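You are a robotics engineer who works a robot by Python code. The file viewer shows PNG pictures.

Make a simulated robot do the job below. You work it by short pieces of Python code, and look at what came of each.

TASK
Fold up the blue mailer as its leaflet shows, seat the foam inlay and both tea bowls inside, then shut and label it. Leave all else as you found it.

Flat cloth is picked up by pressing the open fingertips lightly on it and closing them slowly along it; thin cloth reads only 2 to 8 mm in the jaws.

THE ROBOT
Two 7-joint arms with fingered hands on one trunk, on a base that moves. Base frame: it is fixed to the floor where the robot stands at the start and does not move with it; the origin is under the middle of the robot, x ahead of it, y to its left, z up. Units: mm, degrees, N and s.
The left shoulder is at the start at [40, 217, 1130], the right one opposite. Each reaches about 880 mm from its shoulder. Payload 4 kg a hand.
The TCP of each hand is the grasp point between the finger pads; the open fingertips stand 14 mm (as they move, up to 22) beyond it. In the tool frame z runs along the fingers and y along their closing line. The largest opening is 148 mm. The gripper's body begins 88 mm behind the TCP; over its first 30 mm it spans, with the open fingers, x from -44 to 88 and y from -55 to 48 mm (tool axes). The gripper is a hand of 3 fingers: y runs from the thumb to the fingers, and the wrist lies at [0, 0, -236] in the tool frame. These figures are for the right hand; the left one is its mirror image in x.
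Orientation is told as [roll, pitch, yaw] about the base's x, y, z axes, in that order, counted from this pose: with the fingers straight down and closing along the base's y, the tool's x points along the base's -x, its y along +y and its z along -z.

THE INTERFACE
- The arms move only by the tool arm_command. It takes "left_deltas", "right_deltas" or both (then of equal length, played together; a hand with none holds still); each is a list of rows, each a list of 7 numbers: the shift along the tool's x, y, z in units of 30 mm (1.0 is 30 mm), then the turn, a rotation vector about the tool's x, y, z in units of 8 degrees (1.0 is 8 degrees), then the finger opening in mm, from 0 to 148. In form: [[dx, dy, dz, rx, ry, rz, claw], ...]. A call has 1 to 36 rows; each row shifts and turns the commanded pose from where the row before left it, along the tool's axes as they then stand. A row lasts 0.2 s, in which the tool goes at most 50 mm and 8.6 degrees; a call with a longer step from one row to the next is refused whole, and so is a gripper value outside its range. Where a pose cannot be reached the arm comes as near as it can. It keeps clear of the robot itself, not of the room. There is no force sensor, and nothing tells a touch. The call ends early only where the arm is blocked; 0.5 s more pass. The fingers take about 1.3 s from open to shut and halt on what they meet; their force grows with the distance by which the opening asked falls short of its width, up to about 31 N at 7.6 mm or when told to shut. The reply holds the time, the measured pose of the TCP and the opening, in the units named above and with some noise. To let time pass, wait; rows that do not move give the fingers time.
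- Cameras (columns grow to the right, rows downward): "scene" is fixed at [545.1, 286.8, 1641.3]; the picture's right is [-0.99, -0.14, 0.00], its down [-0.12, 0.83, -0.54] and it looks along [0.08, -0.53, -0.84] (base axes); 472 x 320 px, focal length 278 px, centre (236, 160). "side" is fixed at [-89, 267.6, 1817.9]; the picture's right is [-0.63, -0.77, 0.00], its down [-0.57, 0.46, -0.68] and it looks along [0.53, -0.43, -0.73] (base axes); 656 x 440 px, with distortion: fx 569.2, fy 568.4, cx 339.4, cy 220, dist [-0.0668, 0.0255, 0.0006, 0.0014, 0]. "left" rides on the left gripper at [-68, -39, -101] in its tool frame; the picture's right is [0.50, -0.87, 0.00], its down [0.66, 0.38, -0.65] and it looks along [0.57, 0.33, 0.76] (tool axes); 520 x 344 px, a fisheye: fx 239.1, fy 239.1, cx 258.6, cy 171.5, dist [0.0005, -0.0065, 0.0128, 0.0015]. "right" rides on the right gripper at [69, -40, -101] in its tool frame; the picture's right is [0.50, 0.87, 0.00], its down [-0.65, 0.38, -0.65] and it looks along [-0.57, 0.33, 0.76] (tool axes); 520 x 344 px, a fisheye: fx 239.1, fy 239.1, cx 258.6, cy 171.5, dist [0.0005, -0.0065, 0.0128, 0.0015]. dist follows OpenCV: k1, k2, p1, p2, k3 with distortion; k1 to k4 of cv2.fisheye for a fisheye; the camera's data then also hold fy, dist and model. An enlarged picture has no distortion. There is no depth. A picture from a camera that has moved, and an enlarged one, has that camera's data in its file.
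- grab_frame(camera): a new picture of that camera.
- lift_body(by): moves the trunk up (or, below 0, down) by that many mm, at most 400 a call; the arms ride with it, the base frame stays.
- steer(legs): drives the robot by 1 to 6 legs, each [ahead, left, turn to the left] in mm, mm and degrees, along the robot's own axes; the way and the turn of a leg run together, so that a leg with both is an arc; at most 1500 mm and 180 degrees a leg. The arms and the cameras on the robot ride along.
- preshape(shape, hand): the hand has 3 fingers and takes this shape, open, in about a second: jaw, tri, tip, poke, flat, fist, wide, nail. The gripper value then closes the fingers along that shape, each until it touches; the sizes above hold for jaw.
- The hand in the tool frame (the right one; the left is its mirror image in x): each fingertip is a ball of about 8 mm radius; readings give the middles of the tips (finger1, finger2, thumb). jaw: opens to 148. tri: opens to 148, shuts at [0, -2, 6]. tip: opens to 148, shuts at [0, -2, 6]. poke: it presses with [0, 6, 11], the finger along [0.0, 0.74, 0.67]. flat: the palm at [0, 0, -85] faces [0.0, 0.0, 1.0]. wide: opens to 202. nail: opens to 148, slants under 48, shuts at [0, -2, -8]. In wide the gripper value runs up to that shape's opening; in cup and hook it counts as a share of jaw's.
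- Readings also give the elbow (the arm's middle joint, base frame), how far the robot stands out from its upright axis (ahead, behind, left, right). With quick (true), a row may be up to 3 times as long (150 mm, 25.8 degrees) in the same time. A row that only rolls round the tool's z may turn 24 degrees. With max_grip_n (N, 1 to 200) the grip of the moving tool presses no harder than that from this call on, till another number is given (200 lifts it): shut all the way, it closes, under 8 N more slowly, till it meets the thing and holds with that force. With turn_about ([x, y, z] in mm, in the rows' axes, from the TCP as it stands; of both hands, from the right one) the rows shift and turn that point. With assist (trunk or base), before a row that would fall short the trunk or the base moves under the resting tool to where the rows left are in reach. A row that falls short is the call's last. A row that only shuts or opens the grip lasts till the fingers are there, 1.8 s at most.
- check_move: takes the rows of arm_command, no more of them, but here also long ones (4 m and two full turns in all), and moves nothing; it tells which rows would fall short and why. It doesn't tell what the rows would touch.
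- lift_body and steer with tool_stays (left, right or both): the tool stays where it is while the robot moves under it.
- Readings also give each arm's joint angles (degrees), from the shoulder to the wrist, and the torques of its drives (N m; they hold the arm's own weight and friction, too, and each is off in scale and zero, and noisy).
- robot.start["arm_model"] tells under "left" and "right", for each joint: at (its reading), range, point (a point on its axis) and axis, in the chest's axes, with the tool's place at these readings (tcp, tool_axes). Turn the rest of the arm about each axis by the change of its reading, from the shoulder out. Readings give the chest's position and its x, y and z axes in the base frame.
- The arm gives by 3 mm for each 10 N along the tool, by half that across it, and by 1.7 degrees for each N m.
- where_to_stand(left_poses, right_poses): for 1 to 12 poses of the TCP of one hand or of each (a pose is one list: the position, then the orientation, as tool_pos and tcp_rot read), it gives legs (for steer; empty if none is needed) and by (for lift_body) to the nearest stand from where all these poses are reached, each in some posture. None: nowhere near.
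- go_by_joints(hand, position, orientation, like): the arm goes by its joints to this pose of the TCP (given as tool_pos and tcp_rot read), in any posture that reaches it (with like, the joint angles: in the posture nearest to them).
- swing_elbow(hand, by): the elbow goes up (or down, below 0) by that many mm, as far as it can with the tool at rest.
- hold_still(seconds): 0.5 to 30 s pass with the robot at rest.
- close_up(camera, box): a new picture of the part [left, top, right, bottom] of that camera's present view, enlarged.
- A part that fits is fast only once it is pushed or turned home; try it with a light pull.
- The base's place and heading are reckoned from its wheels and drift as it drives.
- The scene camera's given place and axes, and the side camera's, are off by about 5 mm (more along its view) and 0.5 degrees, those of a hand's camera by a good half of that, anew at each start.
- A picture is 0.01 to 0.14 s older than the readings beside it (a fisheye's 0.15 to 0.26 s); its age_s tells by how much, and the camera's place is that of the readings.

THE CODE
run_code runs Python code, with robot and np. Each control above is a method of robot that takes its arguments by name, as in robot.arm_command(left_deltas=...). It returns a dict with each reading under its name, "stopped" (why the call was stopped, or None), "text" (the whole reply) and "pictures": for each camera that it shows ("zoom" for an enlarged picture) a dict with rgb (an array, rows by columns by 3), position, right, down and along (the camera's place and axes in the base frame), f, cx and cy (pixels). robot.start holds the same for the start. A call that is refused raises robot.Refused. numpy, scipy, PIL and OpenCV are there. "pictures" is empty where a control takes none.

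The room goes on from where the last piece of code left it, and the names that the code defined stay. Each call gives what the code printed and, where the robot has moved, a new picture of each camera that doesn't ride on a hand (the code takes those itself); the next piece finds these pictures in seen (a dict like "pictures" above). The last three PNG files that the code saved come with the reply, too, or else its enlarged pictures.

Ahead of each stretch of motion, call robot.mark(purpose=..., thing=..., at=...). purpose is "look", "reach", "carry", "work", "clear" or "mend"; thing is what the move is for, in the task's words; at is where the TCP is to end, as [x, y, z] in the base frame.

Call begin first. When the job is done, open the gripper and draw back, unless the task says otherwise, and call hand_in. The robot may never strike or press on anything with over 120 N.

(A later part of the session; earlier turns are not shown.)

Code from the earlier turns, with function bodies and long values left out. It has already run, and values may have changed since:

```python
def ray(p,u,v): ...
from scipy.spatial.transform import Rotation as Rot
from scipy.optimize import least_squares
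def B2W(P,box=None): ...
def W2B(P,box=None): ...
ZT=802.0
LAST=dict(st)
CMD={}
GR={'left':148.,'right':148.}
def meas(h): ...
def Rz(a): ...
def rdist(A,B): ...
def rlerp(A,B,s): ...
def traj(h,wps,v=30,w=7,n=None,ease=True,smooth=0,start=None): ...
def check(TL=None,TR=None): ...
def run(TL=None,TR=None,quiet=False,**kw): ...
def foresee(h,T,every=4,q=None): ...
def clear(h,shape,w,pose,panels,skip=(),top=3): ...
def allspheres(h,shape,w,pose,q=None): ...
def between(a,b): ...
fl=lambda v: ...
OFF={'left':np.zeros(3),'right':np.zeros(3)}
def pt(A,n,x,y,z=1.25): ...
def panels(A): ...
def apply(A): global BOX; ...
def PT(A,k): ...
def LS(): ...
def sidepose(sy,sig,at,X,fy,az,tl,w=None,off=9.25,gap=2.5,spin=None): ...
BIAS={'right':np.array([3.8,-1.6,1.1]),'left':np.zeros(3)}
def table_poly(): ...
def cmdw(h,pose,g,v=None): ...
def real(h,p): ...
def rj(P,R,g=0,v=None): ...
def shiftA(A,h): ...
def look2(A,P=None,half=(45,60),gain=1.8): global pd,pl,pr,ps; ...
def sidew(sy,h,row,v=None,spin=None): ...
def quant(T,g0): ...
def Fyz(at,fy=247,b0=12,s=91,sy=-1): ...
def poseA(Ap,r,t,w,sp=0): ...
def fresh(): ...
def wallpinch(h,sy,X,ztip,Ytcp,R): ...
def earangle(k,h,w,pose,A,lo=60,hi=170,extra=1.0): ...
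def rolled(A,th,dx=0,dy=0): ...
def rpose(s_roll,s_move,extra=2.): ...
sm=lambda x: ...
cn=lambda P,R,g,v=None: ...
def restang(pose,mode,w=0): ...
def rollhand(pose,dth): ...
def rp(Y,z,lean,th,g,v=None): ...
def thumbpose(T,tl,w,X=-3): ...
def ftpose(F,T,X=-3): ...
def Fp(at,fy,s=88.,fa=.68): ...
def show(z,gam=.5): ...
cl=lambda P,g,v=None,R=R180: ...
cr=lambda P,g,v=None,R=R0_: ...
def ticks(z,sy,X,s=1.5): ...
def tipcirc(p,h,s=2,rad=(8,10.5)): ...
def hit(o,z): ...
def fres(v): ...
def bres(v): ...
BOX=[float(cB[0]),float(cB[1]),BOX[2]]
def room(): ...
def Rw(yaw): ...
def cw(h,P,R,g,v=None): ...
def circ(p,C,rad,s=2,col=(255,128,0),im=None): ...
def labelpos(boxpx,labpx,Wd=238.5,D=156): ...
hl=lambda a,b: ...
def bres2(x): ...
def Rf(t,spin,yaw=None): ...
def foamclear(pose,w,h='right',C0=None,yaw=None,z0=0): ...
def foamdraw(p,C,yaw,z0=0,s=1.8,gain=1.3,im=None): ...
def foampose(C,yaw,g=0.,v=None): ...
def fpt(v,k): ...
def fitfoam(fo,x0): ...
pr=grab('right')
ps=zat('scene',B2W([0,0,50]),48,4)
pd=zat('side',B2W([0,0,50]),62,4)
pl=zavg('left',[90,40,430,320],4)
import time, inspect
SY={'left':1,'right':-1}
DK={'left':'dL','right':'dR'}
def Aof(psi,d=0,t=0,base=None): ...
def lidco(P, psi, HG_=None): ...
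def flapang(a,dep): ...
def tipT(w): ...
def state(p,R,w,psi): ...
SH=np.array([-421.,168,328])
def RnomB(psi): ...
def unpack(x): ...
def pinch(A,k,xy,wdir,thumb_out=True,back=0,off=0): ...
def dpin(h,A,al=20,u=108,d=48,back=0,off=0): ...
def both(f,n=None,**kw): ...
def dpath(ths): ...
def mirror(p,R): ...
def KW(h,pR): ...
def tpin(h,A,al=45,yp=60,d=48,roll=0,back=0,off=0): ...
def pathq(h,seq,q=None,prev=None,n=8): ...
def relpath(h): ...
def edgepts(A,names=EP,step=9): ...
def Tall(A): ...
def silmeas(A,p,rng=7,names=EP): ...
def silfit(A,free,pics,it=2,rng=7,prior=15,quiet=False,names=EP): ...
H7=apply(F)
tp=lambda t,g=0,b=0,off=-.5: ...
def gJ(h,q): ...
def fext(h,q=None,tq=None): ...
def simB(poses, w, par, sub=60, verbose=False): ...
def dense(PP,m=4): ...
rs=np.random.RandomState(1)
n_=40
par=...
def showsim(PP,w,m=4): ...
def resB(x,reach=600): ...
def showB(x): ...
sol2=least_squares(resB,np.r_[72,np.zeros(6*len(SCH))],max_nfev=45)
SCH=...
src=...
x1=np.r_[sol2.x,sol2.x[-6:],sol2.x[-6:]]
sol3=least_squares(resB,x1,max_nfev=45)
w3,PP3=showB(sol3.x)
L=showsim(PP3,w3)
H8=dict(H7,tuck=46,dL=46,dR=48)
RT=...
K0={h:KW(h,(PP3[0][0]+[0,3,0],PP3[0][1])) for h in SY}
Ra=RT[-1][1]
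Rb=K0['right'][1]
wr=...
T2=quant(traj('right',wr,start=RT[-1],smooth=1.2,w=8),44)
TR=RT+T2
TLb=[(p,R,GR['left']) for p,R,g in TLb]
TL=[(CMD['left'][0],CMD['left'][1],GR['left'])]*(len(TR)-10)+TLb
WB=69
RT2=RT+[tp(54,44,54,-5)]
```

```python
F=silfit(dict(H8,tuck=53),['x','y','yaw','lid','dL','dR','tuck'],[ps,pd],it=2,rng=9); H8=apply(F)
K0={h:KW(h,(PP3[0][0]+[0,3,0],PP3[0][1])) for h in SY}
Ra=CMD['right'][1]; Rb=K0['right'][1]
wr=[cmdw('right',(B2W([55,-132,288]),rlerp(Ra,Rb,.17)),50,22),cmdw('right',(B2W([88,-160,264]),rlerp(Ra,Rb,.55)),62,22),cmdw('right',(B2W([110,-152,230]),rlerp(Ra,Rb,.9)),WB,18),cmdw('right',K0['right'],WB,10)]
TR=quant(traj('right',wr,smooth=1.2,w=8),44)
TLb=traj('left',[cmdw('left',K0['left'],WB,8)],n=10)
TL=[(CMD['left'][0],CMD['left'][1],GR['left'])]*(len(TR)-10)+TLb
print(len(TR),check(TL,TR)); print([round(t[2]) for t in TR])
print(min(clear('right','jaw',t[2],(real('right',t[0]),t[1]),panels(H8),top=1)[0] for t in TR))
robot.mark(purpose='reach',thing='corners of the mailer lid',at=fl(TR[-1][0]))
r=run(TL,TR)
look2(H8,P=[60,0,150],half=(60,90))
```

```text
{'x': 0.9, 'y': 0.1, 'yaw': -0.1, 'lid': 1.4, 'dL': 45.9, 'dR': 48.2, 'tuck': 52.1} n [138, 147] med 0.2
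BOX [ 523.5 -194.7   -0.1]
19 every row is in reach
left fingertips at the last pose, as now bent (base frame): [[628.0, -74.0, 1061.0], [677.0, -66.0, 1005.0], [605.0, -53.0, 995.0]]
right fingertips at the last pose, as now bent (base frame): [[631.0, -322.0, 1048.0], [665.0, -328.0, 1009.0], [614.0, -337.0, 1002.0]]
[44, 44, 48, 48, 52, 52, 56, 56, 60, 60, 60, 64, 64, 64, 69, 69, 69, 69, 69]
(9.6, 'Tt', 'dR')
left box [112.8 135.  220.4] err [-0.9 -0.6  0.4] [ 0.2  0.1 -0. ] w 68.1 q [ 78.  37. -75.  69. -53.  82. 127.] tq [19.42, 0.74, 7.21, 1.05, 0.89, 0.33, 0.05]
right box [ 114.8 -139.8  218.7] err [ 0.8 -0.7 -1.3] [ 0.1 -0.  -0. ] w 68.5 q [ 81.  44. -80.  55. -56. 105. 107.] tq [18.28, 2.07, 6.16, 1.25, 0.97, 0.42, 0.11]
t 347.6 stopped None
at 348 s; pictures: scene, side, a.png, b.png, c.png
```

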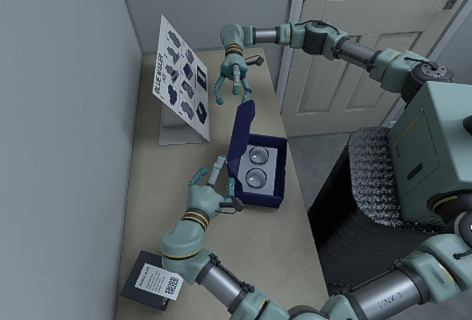

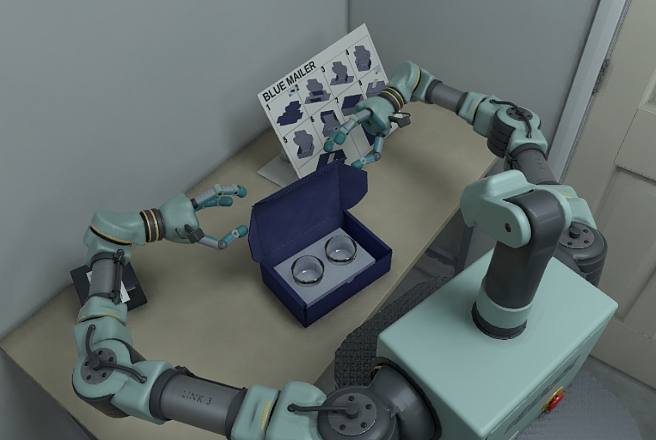

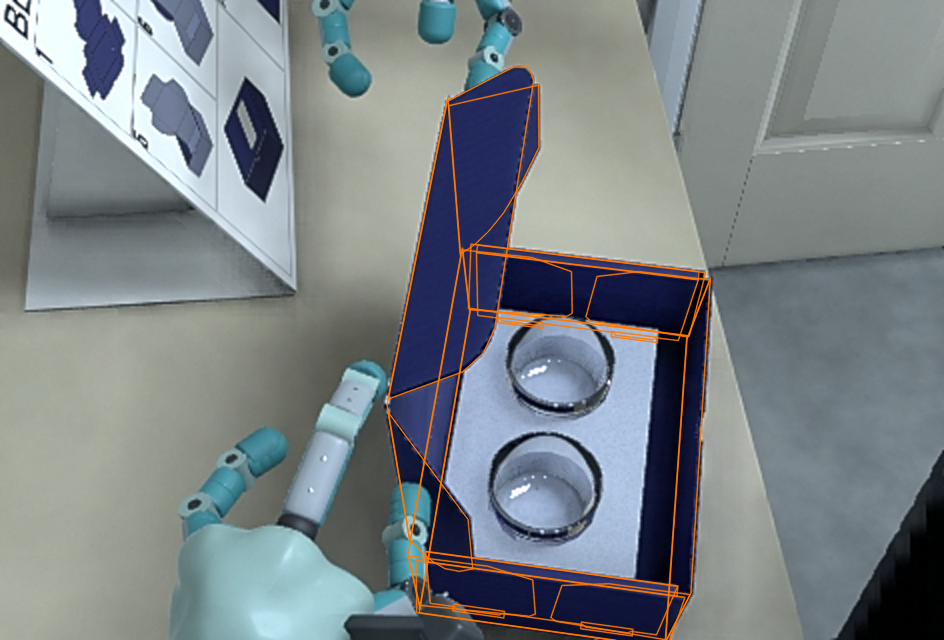

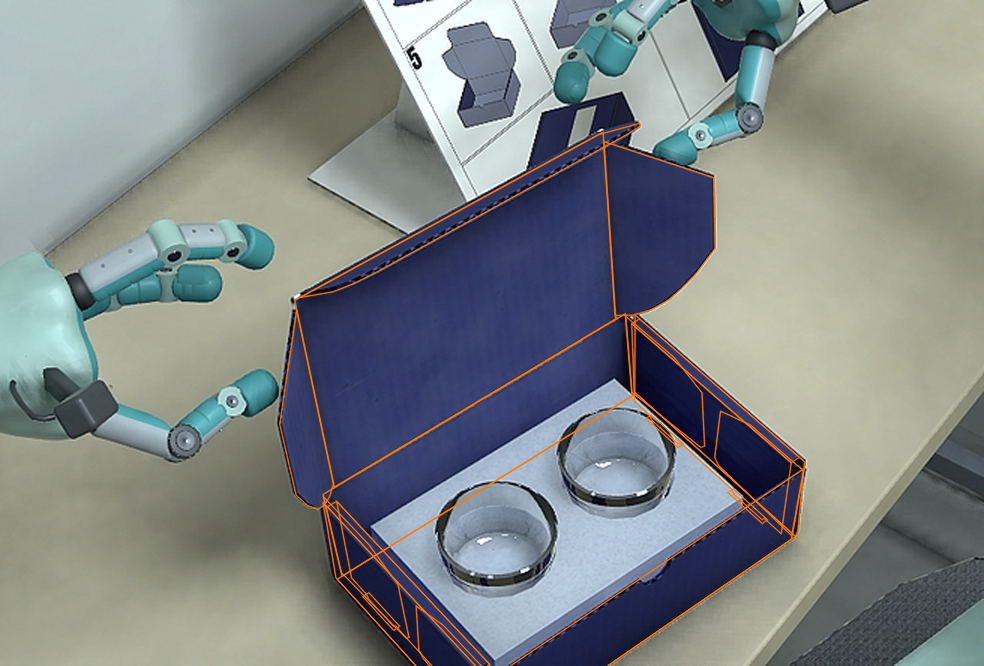

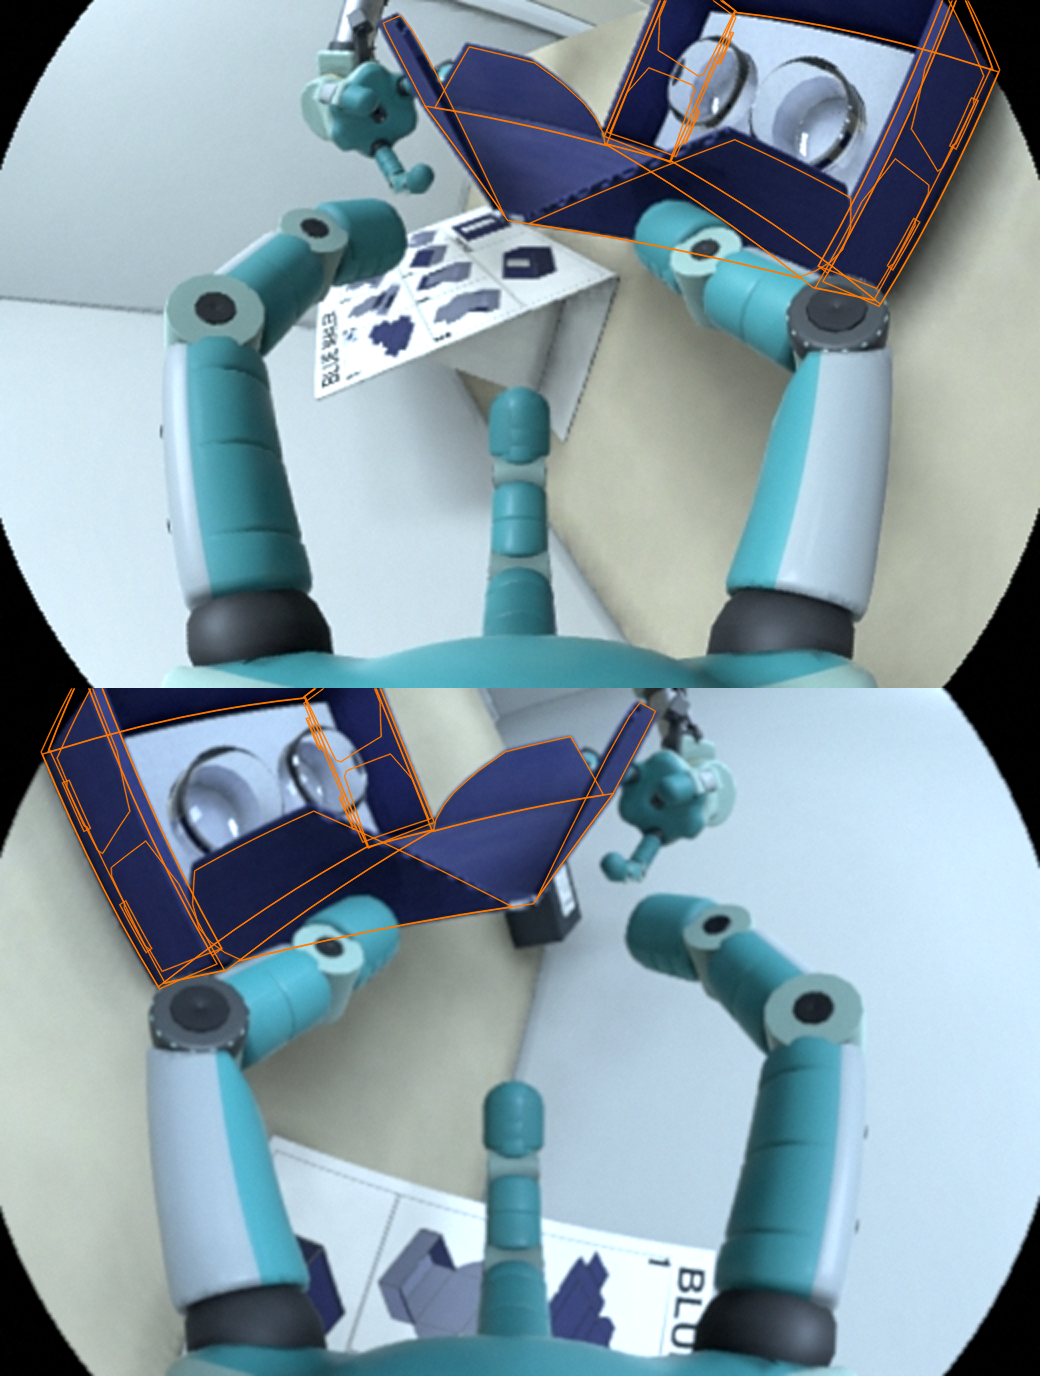

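```python
from scipy.interpolate import CubicSpline
from scipy.spatial.transform import RotationSpline
def mkspl(PP):
    t=np.arange(len(PP)); cs=CubicSpline(t,np.array([p for p,R in PP])); rsn=RotationSpline(t,Rot.from_matrix([R for p,R in PP])); return lambda s:(cs(s),rsn(s).as_matrix())
SP=mkspl(PP3)
def Brows(ss,sh=(-2,0,0),dy=(0,0)):
    out=[]
    for h,e in zip(SY,dy):
        T=[]
        for s in ss:
            p,R=SP(s); T.append(cmdw(h,KW(h,(p+np.array(sh)+[0,e,0],R)),WB))
        out.append(T)
    return out
print(check(*Brows(np.arange(.5,14.01,.5))))
TL,TR=Brows([.3,.8,1.4,2,2.6,3.2,3.8,4.3,4.8,5.3,5.7,6])
print(max(rdist(a[1],b[1]) for a,b in zip(TL[:-1],TL[1:])))
robot.mark(purpose='work',thing='lid of the mailer, its flaps folded in',at=fl(Brows([14])[0][0][0]))
r=run(TL,TR); print(fext('left'),fext('right'))
A=Aof(79,96,62,dict(H8,x=-3)); look2(A,P=[40,0,140],half=(60,90)); F=silfit(A,['x','y','yaw','lid','dL','dR','tuck'],[ps,pd],it=3,rng=9)
```

```text
every row is in reach
left fingertips at the last pose, as now bent (base frame): [[453.0, -141.0, 889.0], [524.0, -138.0, 909.0], [488.0, -77.0, 891.0]]
right fingertips at the last pose, as now bent (base frame): [[453.0, -251.0, 889.0], [523.0, -255.0, 908.0], [488.0, -315.0, 891.0]]
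5.172689346134315
left box [ 44.9  80.  208. ] err [1.  1.2 1.8] [ 0.2 -0.  -0.3] w 69.9 q [ 91.  22. -89.  62. -69. 109. 110.] tq [20.78, -2.28, 6.4, 0.45, 0.97, 0.27, 0.05]
right box [ 46.3 -84.4 206.1] err [ 2.  -2.1 -0.1] [-0.3  0.1  0.2] w 69.6 q [ 92.  34. -93.  61. -75. 124.  93.] tq [18.85, -0.81, 6.29, 0.7, 0.7, 0.15, -0.02]
t 350.7 stopped None
[0.8 4.2 1.5] [-1.3 -3.4  1.7]
{'x': -9.6, 'y': -0.7, 'yaw': -0.6, 'lid': 18.3, 'dL': 101.1, 'dR': 96.8, 'tuck': 52.4} n [93, 125] med 0.26
at 351 s; pictures: scene, side, a.png, b.png, c.png
```

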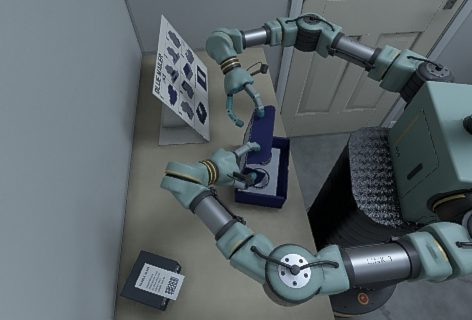

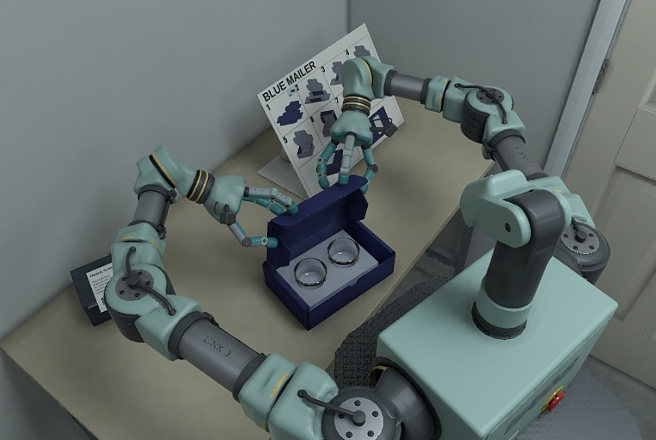

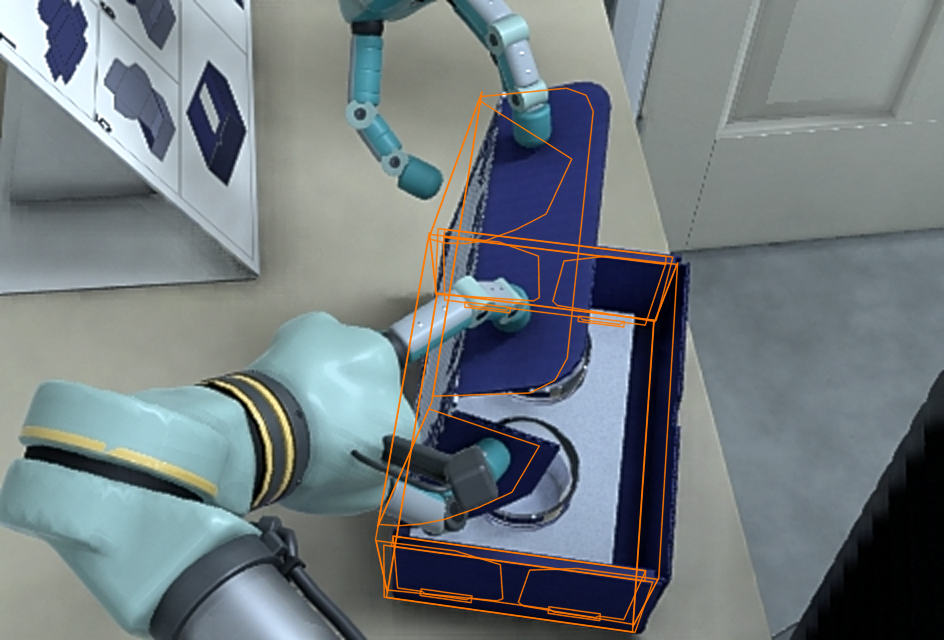

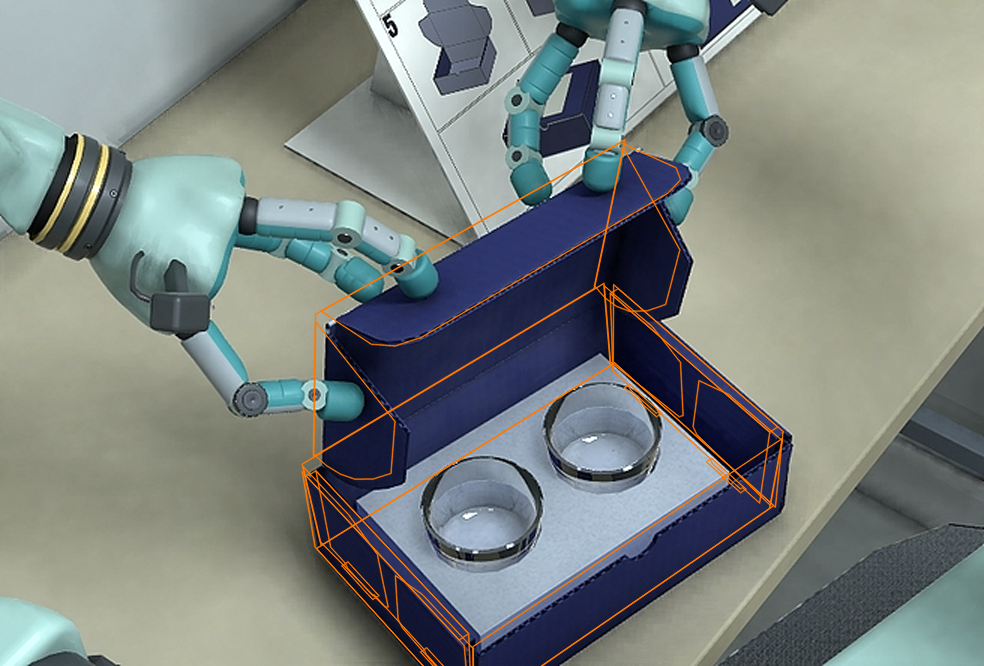

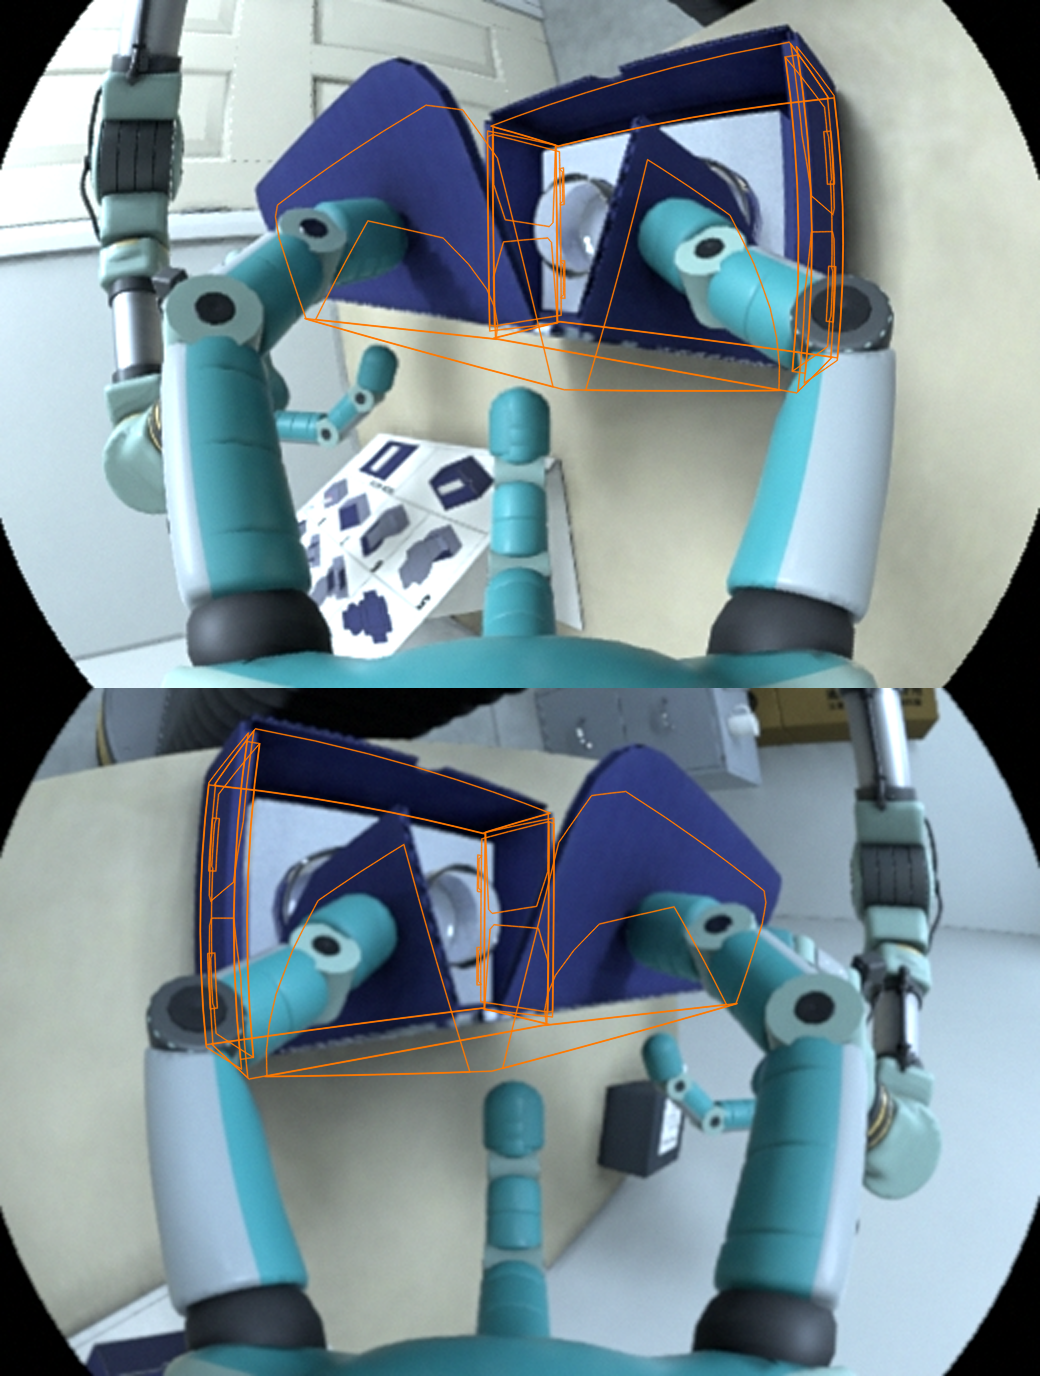

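```python
F=silfit(dict(F,tuck=56),['x','y','yaw','lid','dL','dR','tuck'],[ps,pd],it=2,rng=6)
for h,p in(('left',pl),('right',pr)):
    G=silfit(shiftA(F,h),['x','y','z','lid','tuck',DK[h]],[p],it=3,rng=9); print(h,'bias',[round(G[k]-F.get(k,0),1) for k in 'xyz'],'corner',pt(G,'lid',298,106.5*SY[h])-pt(F,'lid',298,106.5*SY[h]))
H9=apply(F); psi=180-H9['back']-H9['lid']; print(psi)
def mypose(h,cmd=False):
    p,R=CMD[h] if cmd else meas(h); p=W2B(p+(OFF[h] if cmd else 0))-BIAS[h]; R=Rz(-BOX[2])@R
    return (p,R) if h=='left' else mirror(p,R)
for h in SY: print(h,{k:round(float(v),1) for k,v in state(*mypose(h),LAST[h+'_width'],psi).items()}); print('   cmd',{k:round(float(v),1) for k,v in state(*mypose(h,True),69,psi).items()},mypose(h,True)[0])
look2(H9,P=[30,0,140],half=(60,90))
```

```text
{'x': -9.5, 'y': -0.7, 'yaw': -0.6, 'lid': 18.3, 'dL': 106.0, 'dR': 96.8, 'tuck': 52.3} n [90, 124] med 0.24
{'x': -11.2, 'y': -1.9, 'z': -0.8, 'lid': 18.4, 'tuck': 46.5, 'dL': 106.0} n [121] med 0.76
left bias [np.float64(-1.6), np.float64(-1.2), np.float64(-0.8)] corner [-1.8 -1.2 -0.8]
{'x': -11.0, 'y': -2.8, 'z': -8.1, 'lid': 18.8, 'tuck': 39.9, 'dR': 96.8} n [111] med 0.84
right bias [np.float64(-1.5), np.float64(-2.2), np.float64(-8.1)] corner [-2.7 -2.1 -8.4]
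BOX [ 513.9 -195.3   -0.7]
77.11015217847704
left {'td': 101.1, 'd': 26.2, 'ud': 117.9, 'ul': 112.9, 'yl': 61.4, 'gap': 17.9, 'tt': 50.8, 'dt': 27.7, 'yt': 63.2}
   cmd {'td': 103.8, 'd': 26.9, 'ud': 116.6, 'ul': 111.7, 'yl': 60.7, 'gap': 16.7, 'tt': 54.8, 'dt': 26.6, 'yt': 62.5} [ 50.8  81.5 205.9]
right {'td': 105.8, 'd': 22.5, 'ud': 115.9, 'ul': 110.9, 'yl': 59.3, 'gap': 20.0, 'tt': 51.0, 'dt': 24.5, 'yt': 62.1}
   cmd {'td': 109.6, 'd': 24.4, 'ud': 116.1, 'ul': 111.5, 'yl': 57.6, 'gap': 17.9, 'tt': 53.7, 'dt': 25.6, 'yt': 60.4} [ 52.5  79.1 205.9]
at 351 s; pictures: a.png, b.png, c.png
```

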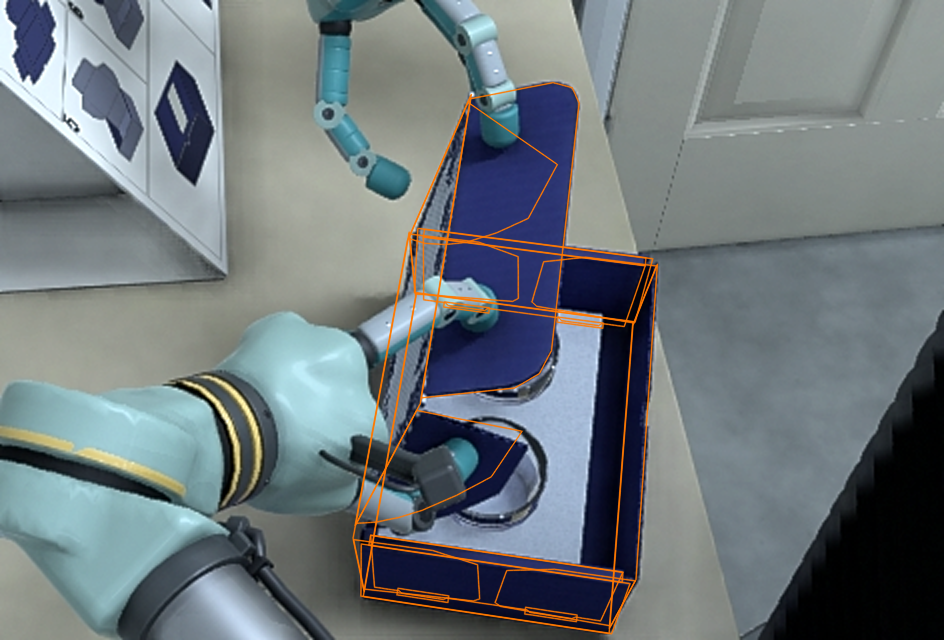

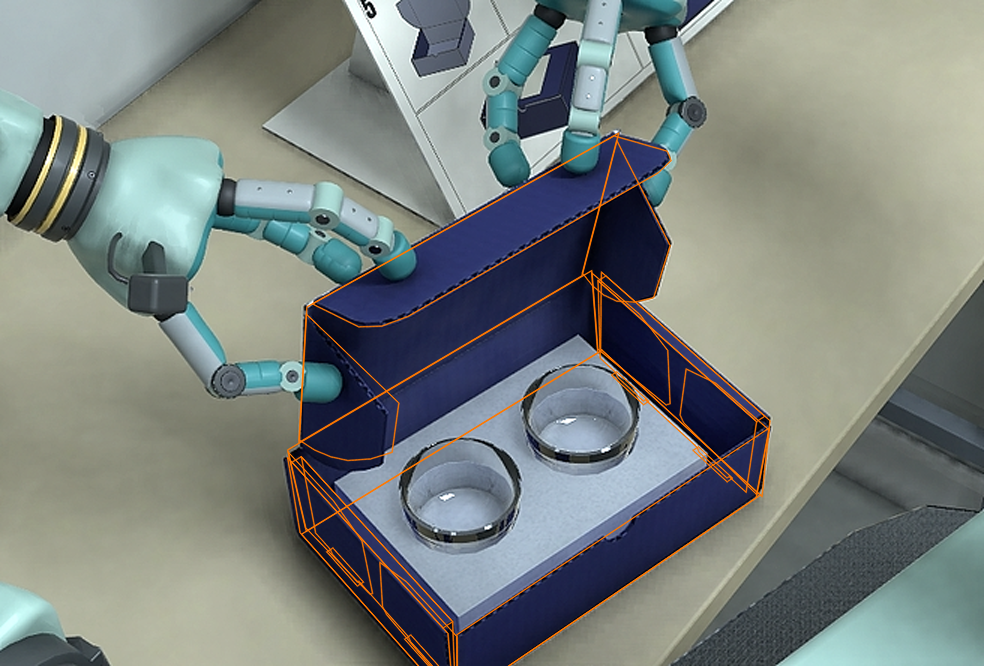

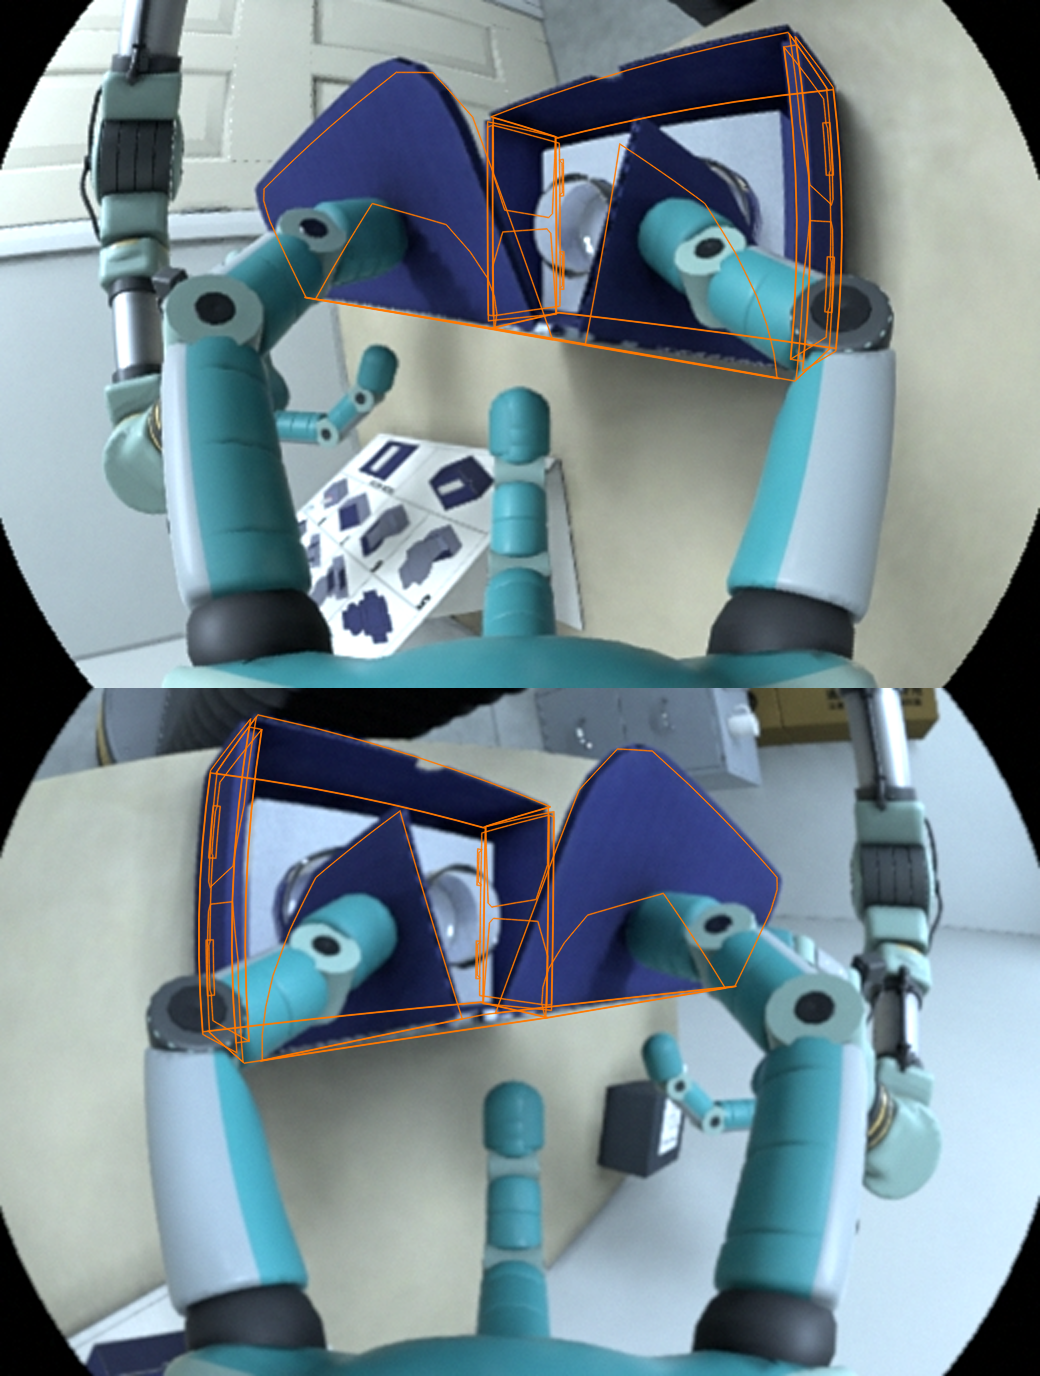

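```python
H9['dL']=97; H9['dR']=97
print('table edge',hit([(pd,(980,270))],ZT) if False else '')
def onz(p,u,v,z,s=1):
    o,d=p['position'],ray(p,(u+.5)/s-.5,(v+.5)/s-.5); d=np.array(d).reshape(-1)[-3:]; return o+d*(z-o[2])/d[2]
print(W2B(onz(pd,975,277,ZT,1.5)),W2B(onz(pd,812,515,ZT,1.5)),W2B(onz(pd,712,660,ZT,1.5)))
src=inspect.getsource(simB)
src=src.replace("x=np.zeros(n); psi=np.full(n,np.radians(94.8)); td=np.radians(par['rd']).copy(); tt=np.radians(par['rt']).copy(); rd=td.copy(); rt=tt.copy()",
 "x=np.zeros(n); psi=np.full(n,np.radians(par['psi0'])); td=np.full(n,np.radians(par['td0'])); tt=np.radians(par['rt']).copy(); rd=np.radians(par['rd']); rt=tt.copy(); Rp=[None]*3")
src=src.replace("z0=np.zeros(n);","Rh=rlerp(a[1],b[1],f); z0=np.zeros(n);")
src=src.replace("if prev is not None: Ft[j][:,:2]+=KT*(l[:,:2]-prev[j][:,:2])",
 "Rr=np.stack([E1[j],E2[j],NN[j]],1)@Rh\n                if prev is not None: Ft[j][:,:2]+=KT*(l[:,:2]-prev[j][:,:2]-8*(Rr@Rp[j].transpose(0,2,1))[:,:2,2])\n                Rp[j]=Rr")
src=src.replace("np.clip(RB-l[:,2],0,None)","np.clip(par['rb']-l[:,2],0,None)")
exec(src)
par.update(k=np.r_[3,rs.uniform(2.3,4,n_-1)],ku=np.r_[3,rs.uniform(1.5,3.5,n_-1)],pk=np.r_[100,rs.uniform(60,115,n_-1)],rt=np.full(n_,52.),psi0=94,td0=47,rb=8.3)
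print('replay of what was run'); L=showsim([(p+[-2,0,0],R) for p,R in PP3[:7]],69.)
```

```text
table edge 
[ -31.2 -356.3    0. ] [-107.5 -132.8    0. ] [-146.9  -16.3    0. ]
replay of what was run
    x  psi   td   tt    d   ud   dt   yt  Nd Nl Nt
[  0.   94.   47.   52.   33.2 117.7  19.2 118.4   0.    0.    0. ]  psi 94.0 td 47.0 tt 52.0 d 31.0 dt 17.0 x 0.0 0.0
[  0.   94.2  47.   52.   35.4 117.7  24.3 113.6   0.    0.    0. ]  psi 94.0 td 47.0 tt 52.0 d 33.0 dt 22.0 x -0.0 0.0
[ -1.2  92.7  55.   52.   34.  117.8  25.8 106.9   0.7   0.    0. ]  psi 92.0 td 53.0 tt 52.0 d 32.0 dt 23.0 x -2.0 -1.0
[ -4.2  90.9  67.   52.   31.7 117.9  27.1  97.5   1.7   0.    0. ]  psi 90.0 td 65.0 tt 52.0 d 29.0 dt 25.0 x -6.0 -3.0
[ -7.3  88.4  81.   52.   29.2 117.9  27.6  85.8   3.    0.    0. ]  psi 88.0 td 78.0 tt 52.0 d 27.0 dt 25.0 x -10.0 -6.0
[ -9.3  84.5  94.3  52.   26.8 117.9  27.1  73.1   4.4   0.    0. ]  psi 84.0 td 91.0 tt 52.0 d 24.0 dt 24.0 x -12.0 -7.0
[-10.3  77.8  97.7  52.   26.4 117.   27.4  63.5   4.1   0.    0. ]  psi 76.0 td 94.0 tt 52.0 d 23.0 dt 23.0 x -13.0 -8.0
td at entry 0.0 0.0
at 351 s; pictures: none, as the robot has not moved
```

```python
cL,cR=mypose('left',True),mypose('right',True); C0=((cL[0]+cR[0])/2,rlerp(cL[1],cR[1],.5))
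SCH=[(73,107,None,72),(67,107,None,90),(59,107,0,103),(50,107,0,109),(41,107,0,111),(32,106,0,111),(25,105,0,111),(19,101,0,109),(14,80,0,101)]
def dframe(psi,td):
    a=np.radians(psi); U_=np.array([-np.cos(a),0,np.sin(a)]); D_=np.array([-np.sin(a),0,-np.cos(a)]); Y=np.array([0,1.,0]); c,s=np.cos(np.radians(td)),np.sin(np.radians(td))
    return np.array([Y*c+D_*s,U_,Y*s-D_*c])
def lframe(psi):
    a=np.radians(psi); return np.array([[0,1.,0],[-np.cos(a),0,np.sin(a)],[np.sin(a),0,np.cos(a)]])
def unpackC(x):
    out=[]
    for i,s in enumerate(SCH):
        R,p=RnomB(s[0]); out.append((p+x[6*i:3+6*i],Rot.from_rotvec(x[3+6*i:6+6*i]/60).as_matrix()@R))
    return out
def resC(x):
    w=69; PP=[C0]+unpackC(x); SC=[(77.1,107,None,54)]+SCH; r=[]; S=[state(p,R,w,s[0]) for (p,R),s in zip(PP,SC)]; pos=lambda v: max(v,0)
    for i in range(1,len(PP)):
        (p,R),(psi,td,gap,tt),st,s0=PP[i],SC[i],S[i],S[i-1]; late=psi<18
        r+=[(st['td']-td)*(2 if not late else 1)]
        r+=[(st['gap']-gap+1)*2 if gap is not None else pos(1-st['gap'])*3]
        r+=[pos(40-st['yl'])*2,pos(st['ul']-138)*2,pos(82-st['ul'])*2]
        r+=[(st['tt']-tt)*(2 if tt>105 else .5),pos(30-st['yt'])*2,pos((35 if 22<psi<62 else 29)-st['dt'])*1.5]
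        Tt=p+tipT(w)@R.T; r+=[pos(88-Tt[0,2])*3,pos(88-Tt[2,2])*3]
        wr=p-236*R[:,2]; r+=[pos(np.linalg.norm(wr-SH)-600)*.5,pos(110-wr[1])*.5,pos(-130-wr[0])*.3]
        dR=(dframe(psi,97)@R)@(dframe(SC[i-1][0],97)@PP[i-1][1]).T; sl=np.array([st['d']-s0['d'],st['ud']-s0['ud']])-8*dR[:2,2]
        r+=list(sl*(3 if not late else .1))
        r+=[(st['dt']-s0['dt'])*.2,(st['yt']-s0['yt'])*.1]
        if gap is not None and SC[i-1][2] is not None:
            dR=(lframe(psi)@R)@(lframe(SC[i-1][0])@PP[i-1][1]).T; r+=list((np.array([st['yl']-s0['yl'],st['ul']-s0['ul']])-8*dR[:2,2])*(.3 if psi>35 else 1))
        r+=list(Rot.from_matrix(R@PP[i-1][1].T).as_rotvec(degrees=True)*.2)
        if i<len(PP)-1:
            r+=list((PP[i+1][0]-2*p+PP[i-1][0])*.15); r+=list((Rot.from_matrix(PP[i+1][1]@R.T).as_rotvec(degrees=True)-Rot.from_matrix(R@PP[i-1][1].T).as_rotvec(degrees=True))*.3)
    return np.array(r)
sol4=least_squares(resC,np.zeros(6*len(SCH)),max_nfev=50); print(sol4.cost); PP4=[C0]+unpackC(sol4.x)
for (p,R),s in zip(PP4,[(77.1,)]+SCH):
    st=state(p,R,69,s[0]); wr=p-236*R[:,2]; print(s[0],{k:round(float(v)) for k,v in st.items()},p.round(0),wr.round(0),round(np.linalg.norm(wr-SH)))
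par.update(psi0=77.1,td0=97,err=np.vstack([np.zeros(3),rs.uniform(-1.5,1.5,(n_-1,3))]))
L=showsim(PP4,69.)
for (p,R),l in zip(PP4,L[::4,0]):
    A=Aof(l[1],l[2],l[3],dict(H9,x=l[0])); a=KW('left',(p,R)); b=KW('right',(p,R))
    print(round(l[1]),clear('left','jaw',69,a,panels(A),skip=[('Tt',['dL']),('Td',['dL']),('At',['lid']),('Bt',['tuck']),('Bd',['tuck']),('Ad',['lid'])],top=2),between(allspheres('left','jaw',69,a),allspheres('right','jaw',69,b)),'tuck tip',pt(dict(A,x=0),'tuck',365,0).round(0))
```

```text
95.86433217739874
77.1 {'td': 107, 'd': 26, 'ud': 116, 'ul': 112, 'yl': 59, 'gap': 17, 'tt': 54, 'dt': 26, 'yt': 61} [ 52.  80. 206.] [174. 235. 336.] 599
73 {'td': 107, 'd': 25, 'ud': 117, 'ul': 108, 'yl': 53, 'gap': 11, 'tt': 73, 'dt': 29, 'yt': 54} [ 38.  75. 200.] [158. 193. 365.] 581
67 {'td': 107, 'd': 25, 'ud': 117, 'ul': 100, 'yl': 49, 'gap': 4, 'tt': 90, 'dt': 32, 'yt': 48} [ 24.  71. 188.] [129. 149. 385.] 553
59 {'td': 107, 'd': 25, 'ud': 118, 'ul': 93, 'yl': 49, 'gap': -1, 'tt': 102, 'dt': 35, 'yt': 44} [  8.  68. 173.] [ 88. 114. 390.] 516
50 {'td': 107, 'd': 25, 'ud': 118, 'ul': 89, 'yl': 51, 'gap': -1, 'tt': 109, 'dt': 35, 'yt': 42} [ -5.  68. 158.] [ 39. 108. 387.] 468
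41 {'td': 107, 'd': 25, 'ud': 117, 'ul': 88, 'yl': 52, 'gap': -1, 'tt': 111, 'dt': 34, 'yt': 41} [-16.  68. 143.] [ -9. 107. 376.] 419
32 {'td': 106, 'd': 25, 'ud': 117, 'ul': 88, 'yl': 52, 'gap': -1, 'tt': 111, 'dt': 34, 'yt': 42} [-26.  68. 127.] [-55. 107. 358.] 372
25 {'td': 105, 'd': 25, 'ud': 117, 'ul': 88, 'yl': 52, 'gap': 0, 'tt': 111, 'dt': 34, 'yt': 42} [-31.  69. 113.] [-88. 107. 339.] 338
19 {'td': 101, 'd': 24, 'ud': 117, 'ul': 88, 'yl': 53, 'gap': -1, 'tt': 109, 'dt': 32, 'yt': 45} [-35.  71. 102.] [-105.  112.  323.] 321
14 {'td': 80, 'd': 16, 'ud': 116, 'ul': 90, 'yl': 54, 'gap': -1, 'tt': 97, 'dt': 24, 'yt': 57} [-37.  78.  99.] [-91. 109. 326.] 335
    x  psi   td   tt    d   ud   dt   yt  Nd Nl Nt
[  0.1  77.4  98.1  52.1  27.1 116.3  27.   63.2   3.8   0.    0.1]  psi 77.0 td 95.0 tt 52.0 d 25.0 dt 25.0 x 0.0 0.0
[ -0.2  73.1  97.1  68.7  25.7 117.2  29.3  56.4   4.2   0.    1.2]  psi 73.0 td 93.0 tt 66.0 d 24.0 dt 28.0 x -0.0 0.0
[ -0.2  66.9  96.6  85.1  24.8 118.3  31.6  50.2   4.2   0.    1.8]  psi 67.0 td 93.0 tt 83.0 d 23.0 dt 30.0 x -0.0 0.0
[ -0.2  58.9  96.7  97.3  24.4 119.1  34.1  46.1   4.2   0.    2.1]  psi 59.0 td 93.0 tt 94.0 d 23.0 dt 32.0 x -0.0 0.0
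[ -0.2  50.   96.2 103.2  25.  119.3  33.8  44.4   4.    0.    2.3]  psi 50.0 td 92.0 tt 100.0 d 24.0 dt 32.0 x -0.0 0.0
[  0.1  40.9  96.2 104.9  25.4 119.3  33.6  43.9   3.9   0.    2.3]  psi 40.0 td 92.0 tt 102.0 d 24.0 dt 32.0 x -0.0 1.0
[  0.8  31.8  95.8 104.3  25.5 119.5  33.6  44.1   3.9   0.    2.2]  psi 31.0 td 92.0 tt 101.0 d 24.0 dt 32.0 x -0.0 2.0
[  1.7  24.7  95.4 103.6  25.4 119.8  33.7  44.4   3.8   0.    2.2]  psi 24.0 td 92.0 tt 101.0 d 24.0 dt 32.0 x 0.0 3.0
[  2.   19.3  94.1 100.7  25.8 119.7  33.5  45.8   3.5   0.    2.1]  psi 19.0 td 90.0 tt 98.0 d 24.0 dt 32.0 x 0.0 4.0
[  0.9  15.4  87.6  93.   16.9 116.3  27.8  56.6   0.    4.3   2. ]  psi 15.0 td 88.0 tt 90.0 d 16.0 dt 27.0 x -2.0 3.0
td at entry 93.0 96.0
77 [(15.4, 'Td', 'lid'), (18.8, 'Tm', 'dL')] (102.3, 'At', 'Bt') tuck tip [-10.   0. 247.]
73 [(12.0, 'Td', 'lid'), (14.4, 'Tm', 'dL')] (89.2, 'At', 'Bt') tuck tip [-27.   0. 221.]
67 [(8.8, 'Td', 'lid'), (9.8, 'Tm', 'dL')] (79.3, 'Bt', 'At') tuck tip [-38.   0. 190.]
59 [(5.9, 'Td', 'lid'), (5.9, 'Tm', 'dL')] (68.9, 'Bm', 'Am') tuck tip [-46.   0. 160.]
50 [(5.0, 'Tm', 'dL'), (5.5, 'Tm', 'lid')] (60.2, 'Bm', 'Am') tuck tip [-52.   0. 134.]
41 [(4.9, 'Tm', 'dL'), (5.5, 'Tm', 'lid')] (58.4, 'Bm', 'Am') tuck tip [-58.   0. 111.]
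32 [(5.3, 'Tm', 'dL'), (5.9, 'Tm', 'lid')] (59.5, 'Bm', 'Am') tuck tip [-63.   0.  88.]
25 [(5.8, 'Tm', 'dL'), (6.3, 'Tm', 'lid')] (60.6, 'Bm', 'Am') tuck tip [-64.   0.  70.]
19 [(4.1, 'Tt', 'aL'), (4.1, 'Tt', 'bL')] (68.2, 'Bm', 'Am') tuck tip [-67.   0.  57.]
15 [(4.4, 'Tt', 'aL'), (4.4, 'Tt', 'sL')] (84.1, 'Am', 'Bm') tuck tip [-74.   0.  48.]
at 351 s; pictures: none, as the robot has not moved
```

```python
SP=mkspl(PP4); DH={'left':(cL[0]-C0[0],cL[1]@C0[1].T),'right':(cR[0]-C0[0],cR[1]@C0[1].T)}
def Crows(ss,sh=(0,0,0)):
    out=[]
    for h in SY:
        T=[]
        for s in ss:
            p,R=SP(s); T.append(cmdw(h,KW(h,(p+np.array(sh)+DH[h][0],DH[h][1]@R)),WB))
        out.append(T)
    return out
a,b=Crows([0]); print(a[0][0]-CMD['left'][0],b[0][0]-CMD['right'][0],rdist(a[0][1],CMD['left'][1]))
txt=check(*Crows(np.arange(.4,9.01,.43))); print(txt); assert txt.startswith('every')
TL,TR=Crows([.15,.45,.85,1.3,1.75,2.2,2.7,3.2,3.75,4.3,4.85,5.35,5.75,6])
print(max(rdist(a[1],b[1]) for a,b in zip(TL[:-1],TL[1:])))
robot.mark(purpose='work',thing='lid of the mailer, its flaps folded in',at=fl(Crows([9])[0][0][0]))
r=run(TL,TR); print(fext('left'),fext('right'))
A=Aof(31.8,96,104,dict(H9,x=.8)); look2(A,P=[0,0,90],half=(55,80))
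```

```text
[ 0. -0.  0.] [0. 0. 0.] 1.5843705633208463e-14
every row is in reach
left fingertips at the last pose, as now bent (base frame): [[443.0, -137.0, 889.0], [515.0, -141.0, 906.0], [483.0, -76.0, 890.0]]
right fingertips at the last pose, as now bent (base frame): [[443.0, -253.0, 889.0], [514.0, -250.0, 906.0], [483.0, -315.0, 890.0]]
5.771465252230751
left box [-25.8  68.  126.9] err [-1.  -0.1  0. ] [ 0.2  0.1 -0.1] w 68.3 q [ 104.   22. -101.  118. -114.   84.  170.] tq [16.4, -0.61, 7.11, -1.22, -0.2, -0.56, 0.11]
right box [-23.2 -70.6 128.1] err [-0.3 -1.4  1.2] [-0.1  0.1  0.4] w 67.9 q [ 100.   42.  -96.  125. -117.   90.  154.] tq [14.3, -1.27, 6.67, 0.4, -0.07, -0.65, 0.15]
t 354.1 stopped None
[-0.3  3.   1.6] [-0.2 -3.7  1.2]
at 354 s; pictures: scene, side, a.png, b.png, c.png
```

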